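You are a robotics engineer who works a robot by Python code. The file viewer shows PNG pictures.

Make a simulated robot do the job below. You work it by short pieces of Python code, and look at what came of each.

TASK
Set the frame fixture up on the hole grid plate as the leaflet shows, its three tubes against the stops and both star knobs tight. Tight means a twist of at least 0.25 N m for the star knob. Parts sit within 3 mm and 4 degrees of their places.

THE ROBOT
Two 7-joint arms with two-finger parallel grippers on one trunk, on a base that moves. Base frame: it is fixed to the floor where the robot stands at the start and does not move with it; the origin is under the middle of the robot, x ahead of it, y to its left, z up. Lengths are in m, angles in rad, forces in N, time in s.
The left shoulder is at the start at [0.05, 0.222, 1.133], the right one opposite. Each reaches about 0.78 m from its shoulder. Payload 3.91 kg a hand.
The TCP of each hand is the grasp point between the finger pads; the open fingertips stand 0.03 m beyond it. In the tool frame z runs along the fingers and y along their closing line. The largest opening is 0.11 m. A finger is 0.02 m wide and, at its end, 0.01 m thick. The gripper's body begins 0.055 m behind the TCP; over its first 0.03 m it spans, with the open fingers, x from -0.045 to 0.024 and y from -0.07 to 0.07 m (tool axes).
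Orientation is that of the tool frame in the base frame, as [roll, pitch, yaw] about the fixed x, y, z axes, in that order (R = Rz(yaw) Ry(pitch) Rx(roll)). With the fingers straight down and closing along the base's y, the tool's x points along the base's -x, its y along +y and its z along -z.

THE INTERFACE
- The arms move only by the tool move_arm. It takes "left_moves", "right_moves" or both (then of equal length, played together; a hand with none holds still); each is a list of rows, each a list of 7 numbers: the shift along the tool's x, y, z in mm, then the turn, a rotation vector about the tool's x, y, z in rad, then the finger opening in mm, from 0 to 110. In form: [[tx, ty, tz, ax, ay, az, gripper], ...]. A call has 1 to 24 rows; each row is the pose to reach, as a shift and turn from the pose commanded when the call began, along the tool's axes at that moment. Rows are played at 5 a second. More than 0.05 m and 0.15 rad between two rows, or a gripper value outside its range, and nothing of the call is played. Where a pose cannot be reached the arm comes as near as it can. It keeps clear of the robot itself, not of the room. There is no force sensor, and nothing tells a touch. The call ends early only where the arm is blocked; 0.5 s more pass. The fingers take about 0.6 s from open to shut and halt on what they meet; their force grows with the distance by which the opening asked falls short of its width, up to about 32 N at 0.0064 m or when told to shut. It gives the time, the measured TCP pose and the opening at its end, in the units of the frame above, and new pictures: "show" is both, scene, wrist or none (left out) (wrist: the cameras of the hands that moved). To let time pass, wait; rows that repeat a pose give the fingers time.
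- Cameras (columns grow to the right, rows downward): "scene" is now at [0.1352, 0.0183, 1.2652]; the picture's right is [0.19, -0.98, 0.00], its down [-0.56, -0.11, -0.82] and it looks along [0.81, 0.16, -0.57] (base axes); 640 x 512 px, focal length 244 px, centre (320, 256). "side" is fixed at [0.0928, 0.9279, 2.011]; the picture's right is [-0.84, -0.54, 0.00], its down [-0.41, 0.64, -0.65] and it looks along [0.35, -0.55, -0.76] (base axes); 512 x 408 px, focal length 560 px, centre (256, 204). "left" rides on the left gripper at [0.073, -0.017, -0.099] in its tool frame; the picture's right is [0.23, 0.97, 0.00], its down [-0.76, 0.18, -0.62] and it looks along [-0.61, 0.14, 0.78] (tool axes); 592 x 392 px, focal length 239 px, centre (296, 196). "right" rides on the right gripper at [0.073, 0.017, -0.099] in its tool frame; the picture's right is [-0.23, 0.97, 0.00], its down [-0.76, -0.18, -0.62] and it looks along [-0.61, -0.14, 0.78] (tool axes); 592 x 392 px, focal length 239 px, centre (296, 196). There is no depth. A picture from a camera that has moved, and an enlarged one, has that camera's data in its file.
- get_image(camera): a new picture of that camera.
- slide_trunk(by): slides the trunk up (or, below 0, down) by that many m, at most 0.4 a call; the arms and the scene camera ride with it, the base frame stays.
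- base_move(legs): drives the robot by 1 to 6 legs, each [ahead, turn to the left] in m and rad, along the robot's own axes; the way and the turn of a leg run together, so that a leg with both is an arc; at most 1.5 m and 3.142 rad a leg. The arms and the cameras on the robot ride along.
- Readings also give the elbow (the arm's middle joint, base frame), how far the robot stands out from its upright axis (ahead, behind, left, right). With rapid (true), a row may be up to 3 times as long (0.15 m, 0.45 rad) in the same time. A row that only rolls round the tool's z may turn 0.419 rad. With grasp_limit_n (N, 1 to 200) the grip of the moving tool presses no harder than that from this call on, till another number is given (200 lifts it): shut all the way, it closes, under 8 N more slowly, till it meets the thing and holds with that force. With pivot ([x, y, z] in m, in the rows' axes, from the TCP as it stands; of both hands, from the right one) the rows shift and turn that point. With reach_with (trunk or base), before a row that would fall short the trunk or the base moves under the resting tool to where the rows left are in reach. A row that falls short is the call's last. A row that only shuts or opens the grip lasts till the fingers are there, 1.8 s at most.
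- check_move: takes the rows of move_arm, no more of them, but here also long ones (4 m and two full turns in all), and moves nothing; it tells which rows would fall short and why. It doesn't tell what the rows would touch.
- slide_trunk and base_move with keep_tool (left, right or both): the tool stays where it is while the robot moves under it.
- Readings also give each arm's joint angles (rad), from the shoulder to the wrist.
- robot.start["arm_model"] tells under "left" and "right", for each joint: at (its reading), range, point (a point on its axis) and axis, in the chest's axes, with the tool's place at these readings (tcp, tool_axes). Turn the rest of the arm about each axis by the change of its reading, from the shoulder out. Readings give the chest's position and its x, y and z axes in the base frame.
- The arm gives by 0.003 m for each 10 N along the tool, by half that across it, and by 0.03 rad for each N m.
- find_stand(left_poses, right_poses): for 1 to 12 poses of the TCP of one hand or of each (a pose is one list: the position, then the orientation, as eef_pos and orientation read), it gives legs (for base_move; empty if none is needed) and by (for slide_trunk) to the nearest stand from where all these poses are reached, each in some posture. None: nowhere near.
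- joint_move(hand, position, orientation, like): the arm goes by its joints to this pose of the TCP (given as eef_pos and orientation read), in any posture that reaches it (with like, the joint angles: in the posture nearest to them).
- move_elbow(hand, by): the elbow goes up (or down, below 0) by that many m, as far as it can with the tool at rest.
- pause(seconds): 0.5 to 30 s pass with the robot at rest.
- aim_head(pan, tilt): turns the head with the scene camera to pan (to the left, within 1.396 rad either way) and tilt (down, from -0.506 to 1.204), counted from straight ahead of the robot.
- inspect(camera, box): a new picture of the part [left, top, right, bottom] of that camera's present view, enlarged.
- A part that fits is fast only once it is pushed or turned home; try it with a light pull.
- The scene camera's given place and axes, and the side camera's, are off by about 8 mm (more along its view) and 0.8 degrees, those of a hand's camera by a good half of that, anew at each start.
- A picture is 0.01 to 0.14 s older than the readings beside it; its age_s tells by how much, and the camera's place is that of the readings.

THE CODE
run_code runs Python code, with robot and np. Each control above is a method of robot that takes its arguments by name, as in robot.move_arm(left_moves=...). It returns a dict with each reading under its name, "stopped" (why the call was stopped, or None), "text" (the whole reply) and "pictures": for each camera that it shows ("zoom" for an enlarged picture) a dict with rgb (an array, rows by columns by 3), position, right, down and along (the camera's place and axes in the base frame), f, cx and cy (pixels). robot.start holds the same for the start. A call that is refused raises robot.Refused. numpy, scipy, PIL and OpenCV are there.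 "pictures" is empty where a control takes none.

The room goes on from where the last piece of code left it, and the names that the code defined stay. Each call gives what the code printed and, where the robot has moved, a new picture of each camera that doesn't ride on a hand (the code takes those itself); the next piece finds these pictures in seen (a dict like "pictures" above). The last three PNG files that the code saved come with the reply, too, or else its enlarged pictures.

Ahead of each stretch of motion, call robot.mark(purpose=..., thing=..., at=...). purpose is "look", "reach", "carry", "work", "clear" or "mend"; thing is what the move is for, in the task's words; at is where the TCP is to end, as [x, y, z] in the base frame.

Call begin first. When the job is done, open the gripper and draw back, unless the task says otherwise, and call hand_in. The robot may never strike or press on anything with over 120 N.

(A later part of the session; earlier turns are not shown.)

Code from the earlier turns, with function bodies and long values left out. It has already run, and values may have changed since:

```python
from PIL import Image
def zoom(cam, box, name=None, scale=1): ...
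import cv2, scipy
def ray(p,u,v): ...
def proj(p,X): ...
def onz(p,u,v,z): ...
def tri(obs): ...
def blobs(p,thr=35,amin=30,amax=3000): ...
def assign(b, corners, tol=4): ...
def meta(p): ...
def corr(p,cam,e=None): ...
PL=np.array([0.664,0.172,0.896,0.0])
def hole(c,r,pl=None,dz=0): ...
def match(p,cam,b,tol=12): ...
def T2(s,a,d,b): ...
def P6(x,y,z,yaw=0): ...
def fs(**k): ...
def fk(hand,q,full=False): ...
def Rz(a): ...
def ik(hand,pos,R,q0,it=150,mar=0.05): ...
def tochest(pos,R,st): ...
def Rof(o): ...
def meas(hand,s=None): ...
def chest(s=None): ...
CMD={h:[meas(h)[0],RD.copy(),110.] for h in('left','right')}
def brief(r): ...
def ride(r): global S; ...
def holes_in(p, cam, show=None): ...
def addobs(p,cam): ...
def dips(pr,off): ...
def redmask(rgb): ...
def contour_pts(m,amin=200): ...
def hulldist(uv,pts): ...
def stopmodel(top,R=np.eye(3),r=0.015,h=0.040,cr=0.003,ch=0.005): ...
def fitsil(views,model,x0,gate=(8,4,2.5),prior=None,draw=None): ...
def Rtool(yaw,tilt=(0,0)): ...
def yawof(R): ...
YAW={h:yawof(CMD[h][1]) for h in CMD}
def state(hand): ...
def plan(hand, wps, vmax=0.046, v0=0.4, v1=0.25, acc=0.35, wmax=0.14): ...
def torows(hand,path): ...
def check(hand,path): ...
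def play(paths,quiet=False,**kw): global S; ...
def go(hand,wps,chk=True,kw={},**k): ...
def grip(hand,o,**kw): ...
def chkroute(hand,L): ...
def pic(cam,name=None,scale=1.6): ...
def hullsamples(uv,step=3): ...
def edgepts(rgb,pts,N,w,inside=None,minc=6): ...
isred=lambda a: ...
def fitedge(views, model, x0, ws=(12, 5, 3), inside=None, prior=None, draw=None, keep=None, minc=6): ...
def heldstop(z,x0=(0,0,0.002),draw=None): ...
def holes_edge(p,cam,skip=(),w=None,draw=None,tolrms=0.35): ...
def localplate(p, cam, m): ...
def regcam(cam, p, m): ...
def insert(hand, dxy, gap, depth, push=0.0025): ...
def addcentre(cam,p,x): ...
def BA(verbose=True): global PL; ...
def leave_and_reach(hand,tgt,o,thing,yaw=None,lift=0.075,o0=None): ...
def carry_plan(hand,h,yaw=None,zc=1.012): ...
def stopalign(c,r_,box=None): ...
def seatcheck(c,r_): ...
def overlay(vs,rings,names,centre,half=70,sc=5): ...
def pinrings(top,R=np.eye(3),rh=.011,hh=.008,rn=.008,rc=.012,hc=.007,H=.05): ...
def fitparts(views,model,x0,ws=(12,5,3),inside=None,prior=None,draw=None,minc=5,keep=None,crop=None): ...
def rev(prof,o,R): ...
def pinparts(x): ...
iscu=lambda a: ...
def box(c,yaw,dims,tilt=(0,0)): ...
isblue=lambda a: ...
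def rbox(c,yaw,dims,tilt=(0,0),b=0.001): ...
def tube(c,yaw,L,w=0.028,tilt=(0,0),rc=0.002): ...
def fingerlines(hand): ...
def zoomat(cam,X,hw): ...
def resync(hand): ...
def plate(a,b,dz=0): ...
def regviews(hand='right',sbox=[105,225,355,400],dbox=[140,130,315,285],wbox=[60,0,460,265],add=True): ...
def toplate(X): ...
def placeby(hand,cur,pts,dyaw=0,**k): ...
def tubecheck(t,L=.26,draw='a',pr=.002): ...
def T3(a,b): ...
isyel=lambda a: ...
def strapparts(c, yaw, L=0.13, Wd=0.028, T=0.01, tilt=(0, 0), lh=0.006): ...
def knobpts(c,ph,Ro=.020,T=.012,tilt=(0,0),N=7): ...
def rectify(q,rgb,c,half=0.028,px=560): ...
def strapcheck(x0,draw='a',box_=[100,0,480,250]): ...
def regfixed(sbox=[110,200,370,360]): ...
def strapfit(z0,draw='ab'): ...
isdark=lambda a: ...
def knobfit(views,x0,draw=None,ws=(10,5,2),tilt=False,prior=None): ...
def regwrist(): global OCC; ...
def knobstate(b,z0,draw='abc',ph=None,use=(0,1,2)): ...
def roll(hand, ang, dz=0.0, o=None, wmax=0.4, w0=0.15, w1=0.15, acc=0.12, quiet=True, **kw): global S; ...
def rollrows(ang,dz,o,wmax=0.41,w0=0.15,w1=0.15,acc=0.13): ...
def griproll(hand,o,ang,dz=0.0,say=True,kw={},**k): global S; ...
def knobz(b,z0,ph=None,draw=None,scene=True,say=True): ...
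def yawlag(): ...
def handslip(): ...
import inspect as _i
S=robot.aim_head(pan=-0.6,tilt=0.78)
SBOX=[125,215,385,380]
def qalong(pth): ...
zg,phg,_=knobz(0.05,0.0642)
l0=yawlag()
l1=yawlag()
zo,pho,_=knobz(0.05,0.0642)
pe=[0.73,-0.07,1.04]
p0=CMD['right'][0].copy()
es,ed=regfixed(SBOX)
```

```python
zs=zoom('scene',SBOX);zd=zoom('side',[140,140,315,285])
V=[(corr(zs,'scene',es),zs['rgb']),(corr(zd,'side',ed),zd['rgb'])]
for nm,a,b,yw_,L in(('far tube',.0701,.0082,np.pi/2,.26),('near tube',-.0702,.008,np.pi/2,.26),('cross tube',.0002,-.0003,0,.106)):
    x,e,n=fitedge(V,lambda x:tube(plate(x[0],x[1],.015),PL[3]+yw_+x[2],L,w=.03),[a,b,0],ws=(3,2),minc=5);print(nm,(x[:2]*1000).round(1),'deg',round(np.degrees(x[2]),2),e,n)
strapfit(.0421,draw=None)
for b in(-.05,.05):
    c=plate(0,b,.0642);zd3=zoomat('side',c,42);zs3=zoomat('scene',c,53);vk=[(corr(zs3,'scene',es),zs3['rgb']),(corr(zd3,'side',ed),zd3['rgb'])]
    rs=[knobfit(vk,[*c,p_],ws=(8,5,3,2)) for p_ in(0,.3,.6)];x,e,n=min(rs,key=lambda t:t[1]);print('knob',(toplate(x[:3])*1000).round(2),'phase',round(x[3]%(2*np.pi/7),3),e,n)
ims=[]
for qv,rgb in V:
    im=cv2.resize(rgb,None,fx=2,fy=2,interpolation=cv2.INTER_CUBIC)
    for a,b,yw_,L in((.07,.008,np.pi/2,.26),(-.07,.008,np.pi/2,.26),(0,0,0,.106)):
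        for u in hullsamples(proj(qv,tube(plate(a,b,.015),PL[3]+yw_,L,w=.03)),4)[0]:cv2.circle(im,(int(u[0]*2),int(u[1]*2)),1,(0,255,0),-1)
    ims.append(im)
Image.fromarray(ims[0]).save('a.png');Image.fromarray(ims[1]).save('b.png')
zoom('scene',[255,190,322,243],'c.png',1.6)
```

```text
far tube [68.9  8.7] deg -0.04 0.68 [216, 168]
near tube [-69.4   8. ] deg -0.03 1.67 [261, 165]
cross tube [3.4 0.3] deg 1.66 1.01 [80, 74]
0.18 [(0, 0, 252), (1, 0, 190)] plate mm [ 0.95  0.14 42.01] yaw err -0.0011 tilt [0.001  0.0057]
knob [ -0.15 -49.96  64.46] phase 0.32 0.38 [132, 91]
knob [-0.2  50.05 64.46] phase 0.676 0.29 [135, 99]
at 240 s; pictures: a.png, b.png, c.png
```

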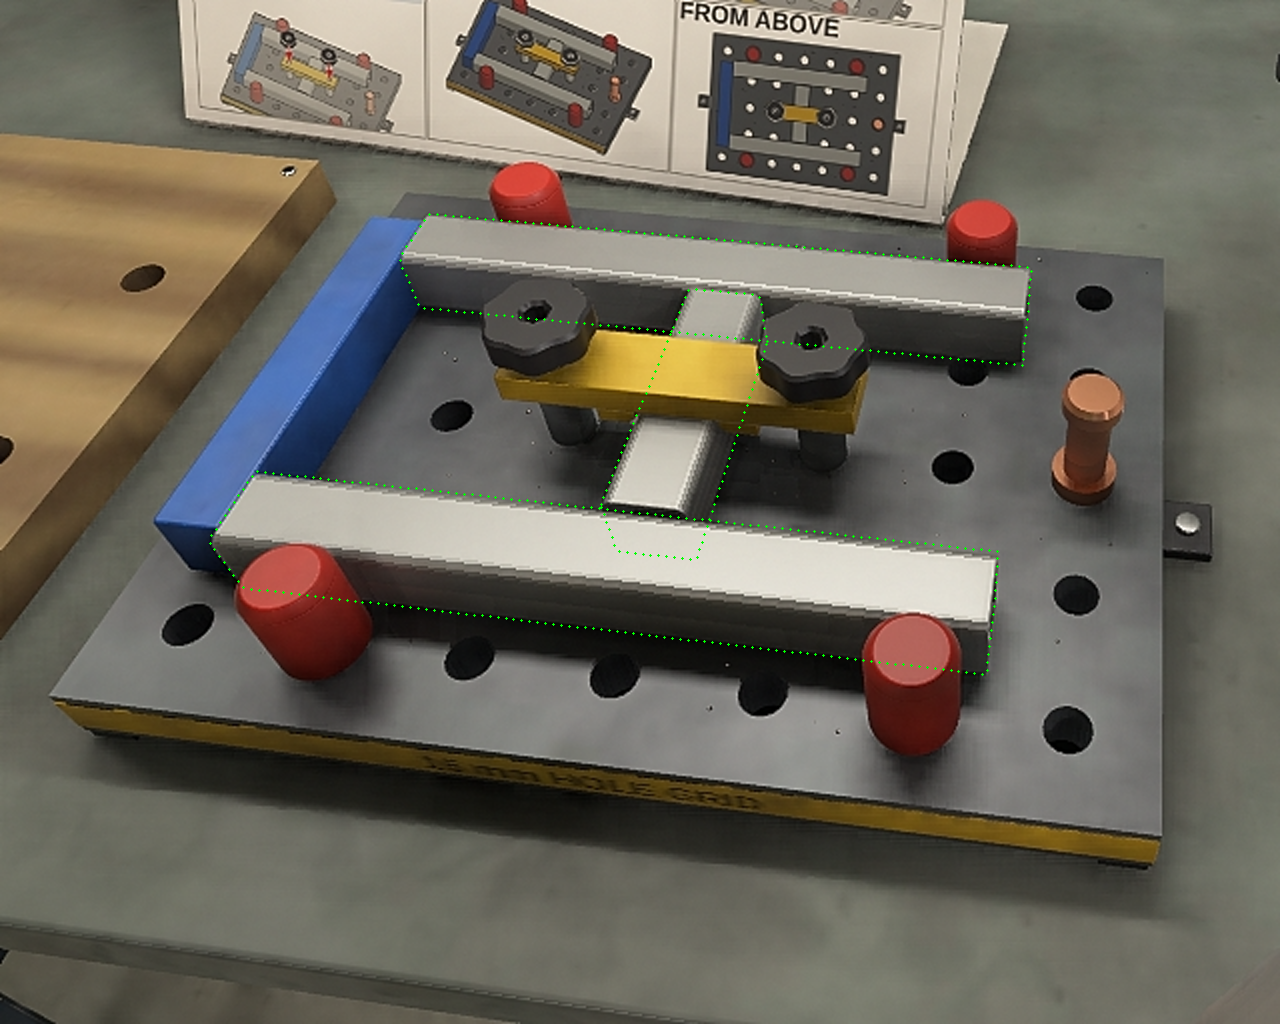

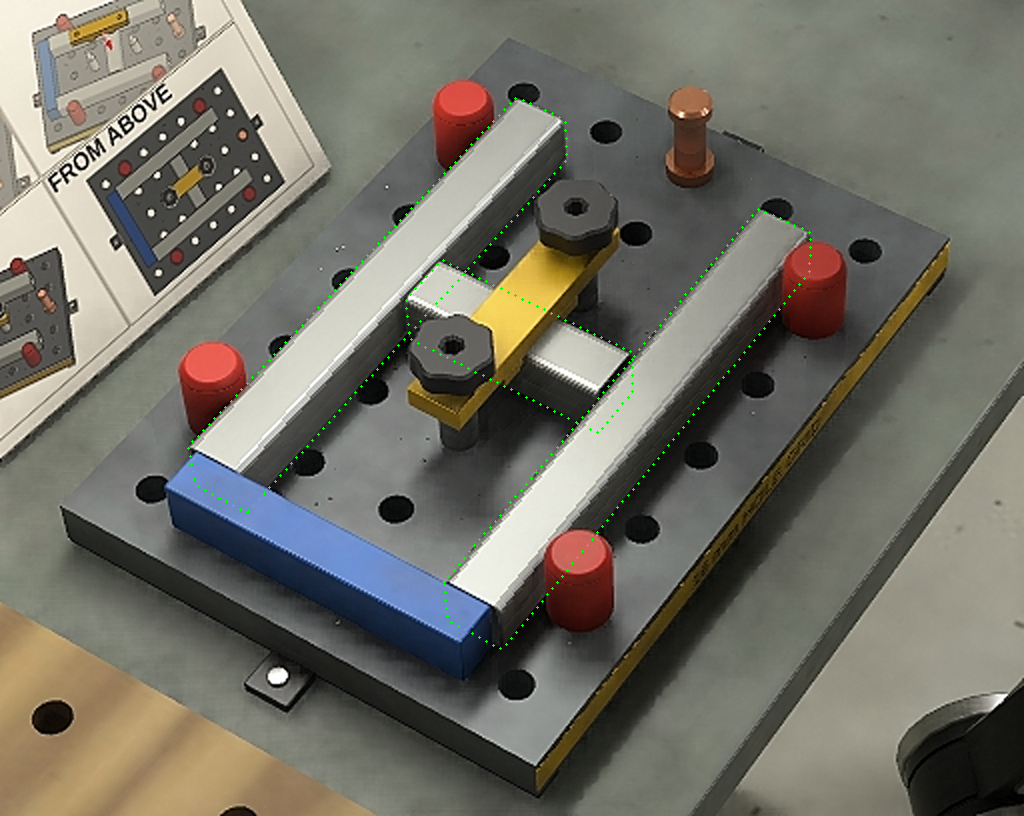

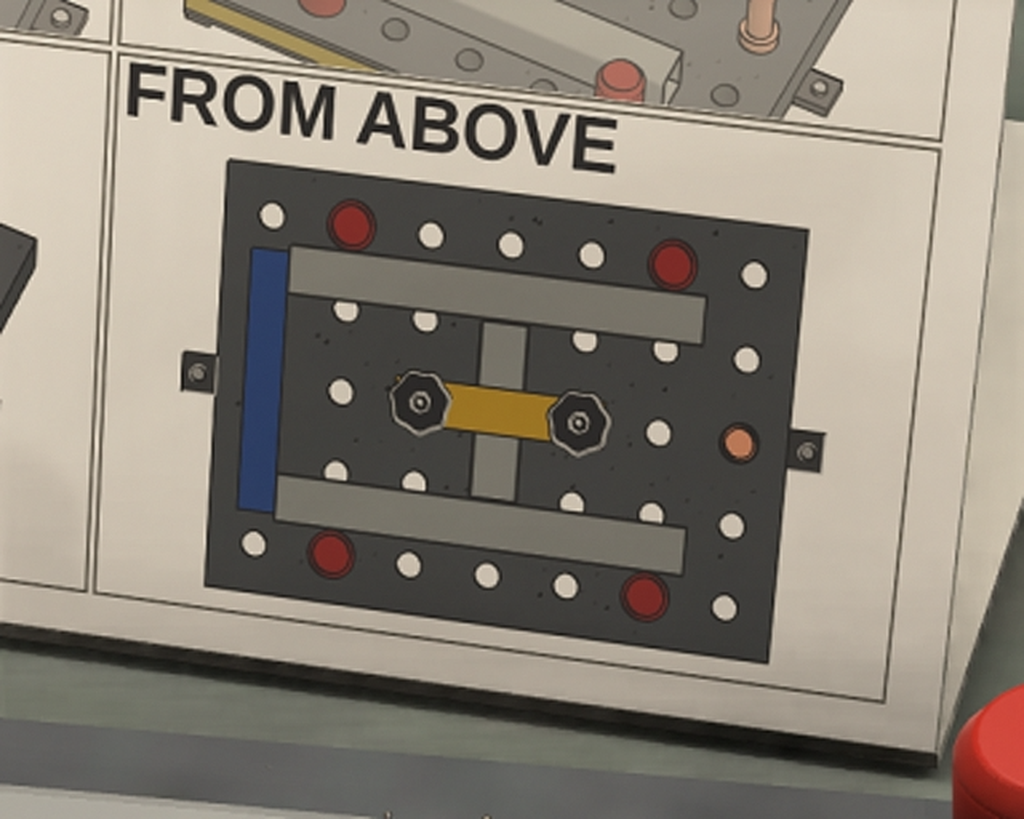

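```python
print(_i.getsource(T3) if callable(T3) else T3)
def ends(cam,e,name,hw):
    zz=zoomat(cam,plate(0,0,.03),hw);qv=corr(zz,cam,e);s=2.5
    im=cv2.resize(zz['rgb'],None,fx=s,fy=s,interpolation=cv2.INTER_CUBIC)
    for a,col in((.053,(0,255,0)),(-.053,(0,255,0)),(.055,(255,0,0)),(-.055,(255,0,0))):
        for b in np.linspace(-.012,.012,9) if abs(a)<.054 else np.linspace(-.04,.04,21):
            u=proj(qv,plate(a,b,.03 if abs(a)<.054 else .027));cv2.circle(im,(int((u[0]+.5)*s-.5),int((u[1]+.5)*s-.5)),1,col,-1)
    for b in(-.015,.015):
        for a in np.linspace(-.053,.053,25):
            u=proj(qv,plate(a,b,.027));cv2.circle(im,(int((u[0]+.5)*s-.5),int((u[1]+.5)*s-.5)),1,(0,200,255),-1)
    Image.fromarray(im).save(name)
ends('side',ed,'a.png',42);ends('scene',es,'b.png',53)
```

```text
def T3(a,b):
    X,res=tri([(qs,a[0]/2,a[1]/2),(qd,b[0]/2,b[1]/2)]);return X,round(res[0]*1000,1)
at 240 s; pictures: a.png, b.png
```

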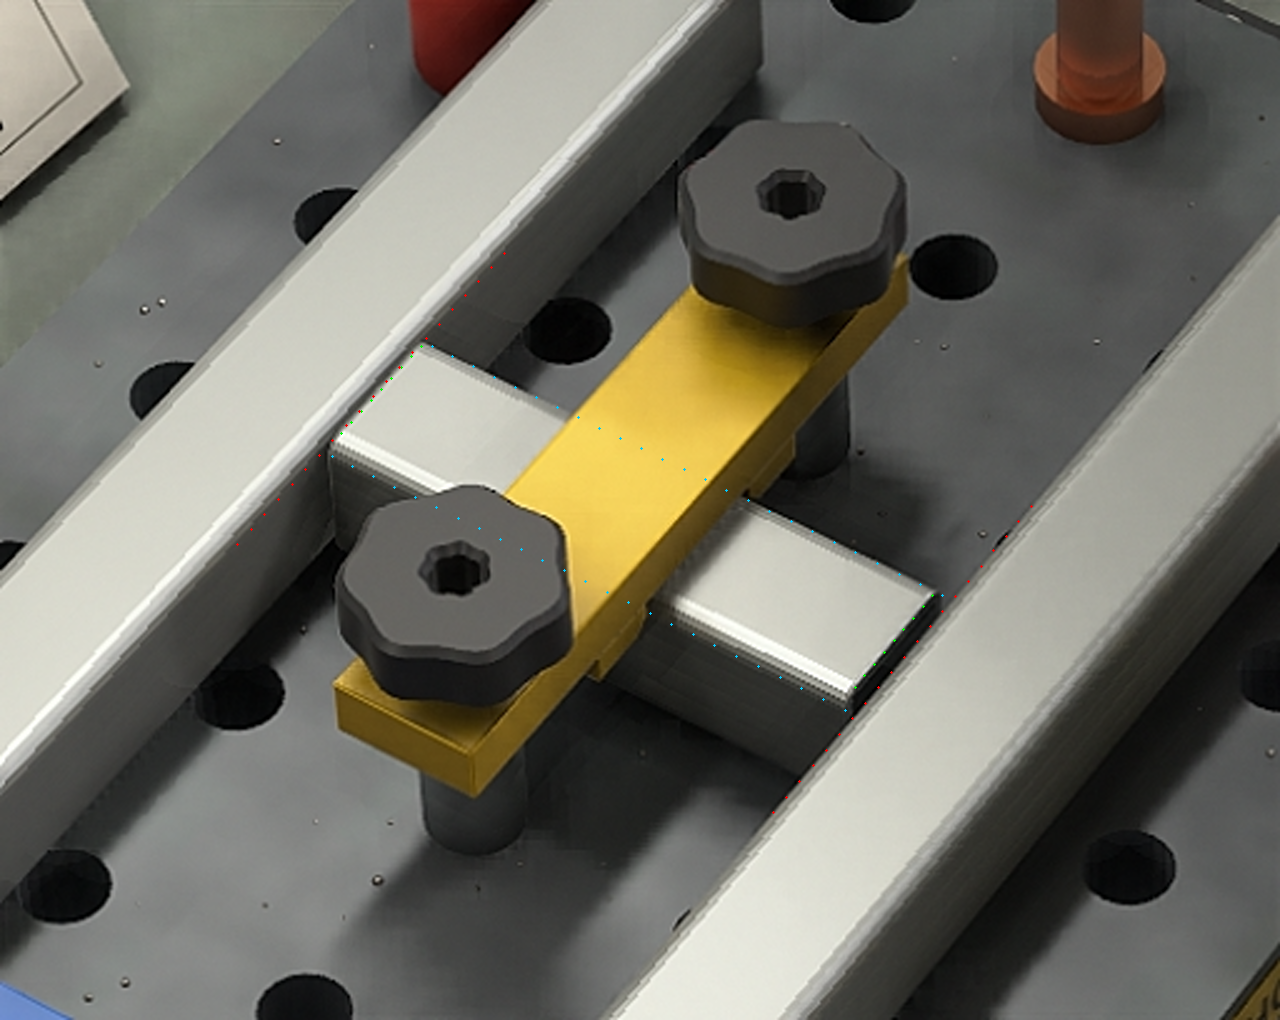

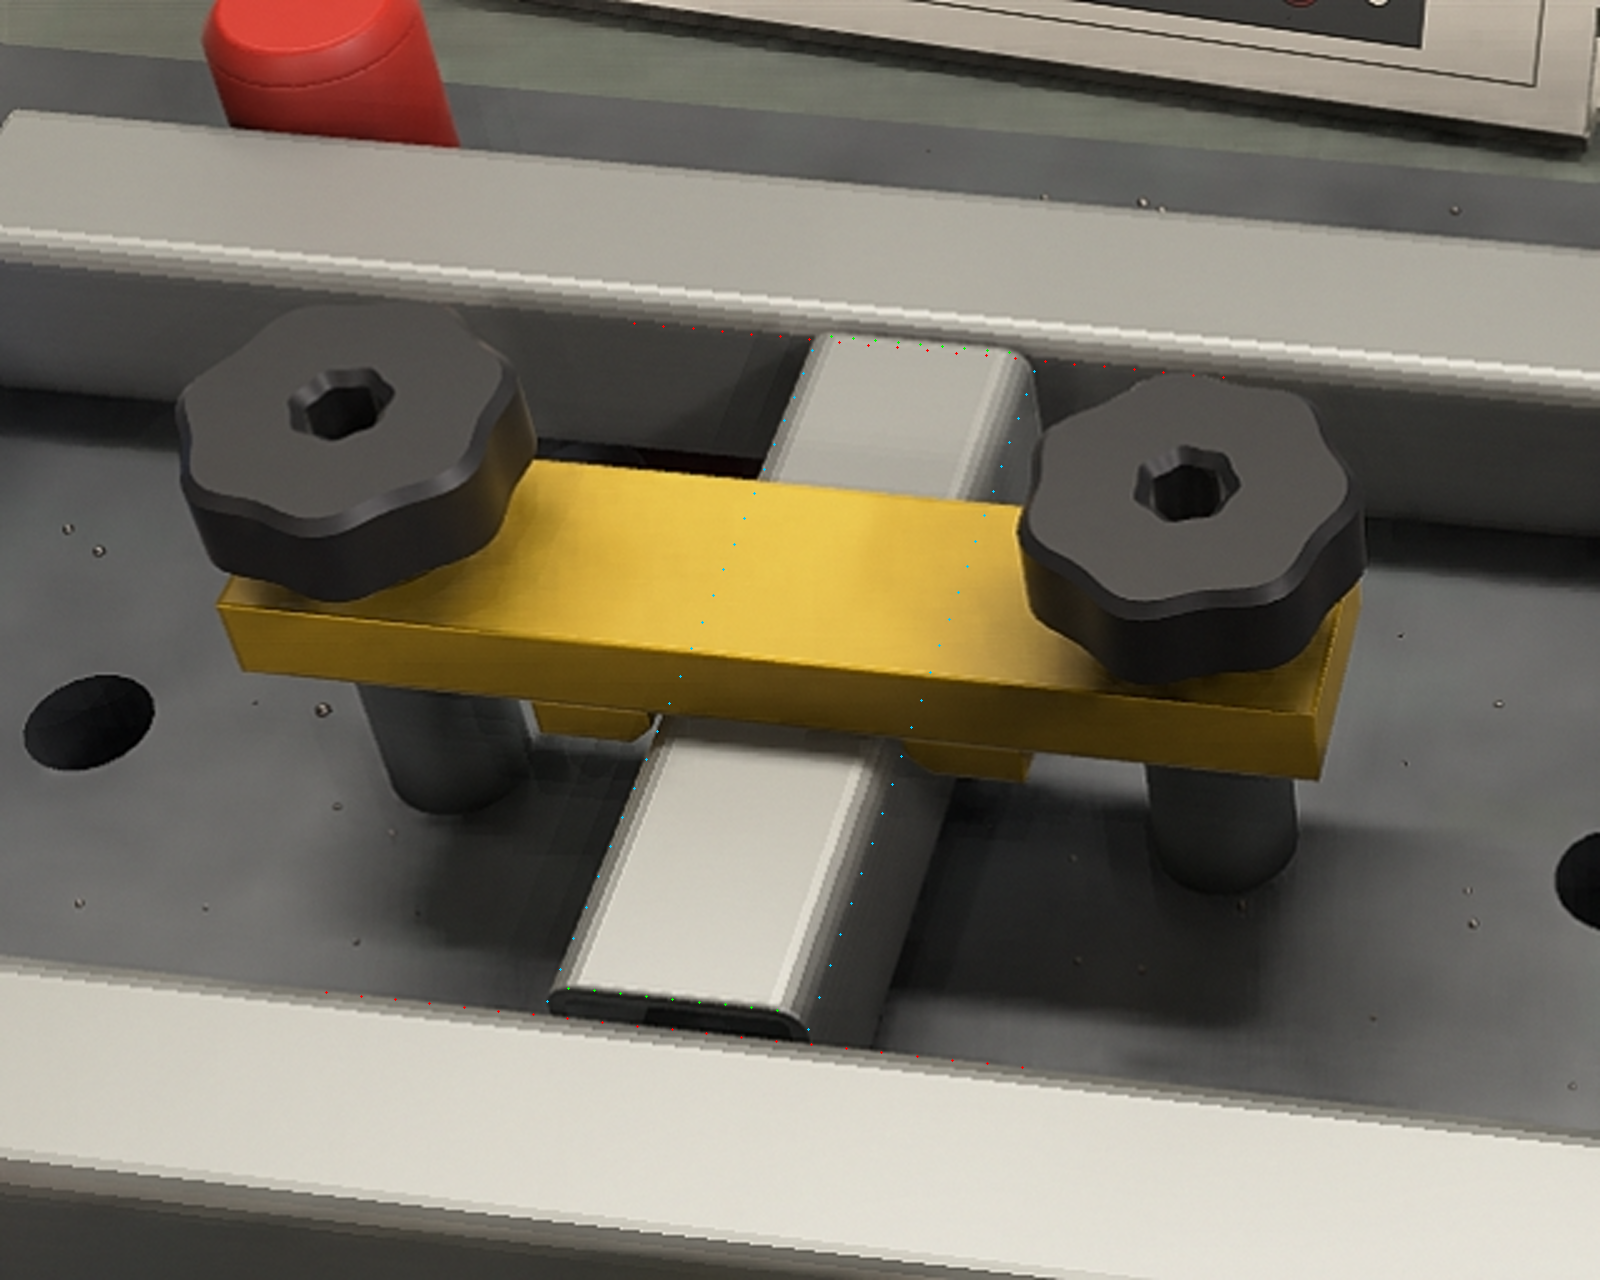

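Request:
hand_in()

```text
Handed in.
```

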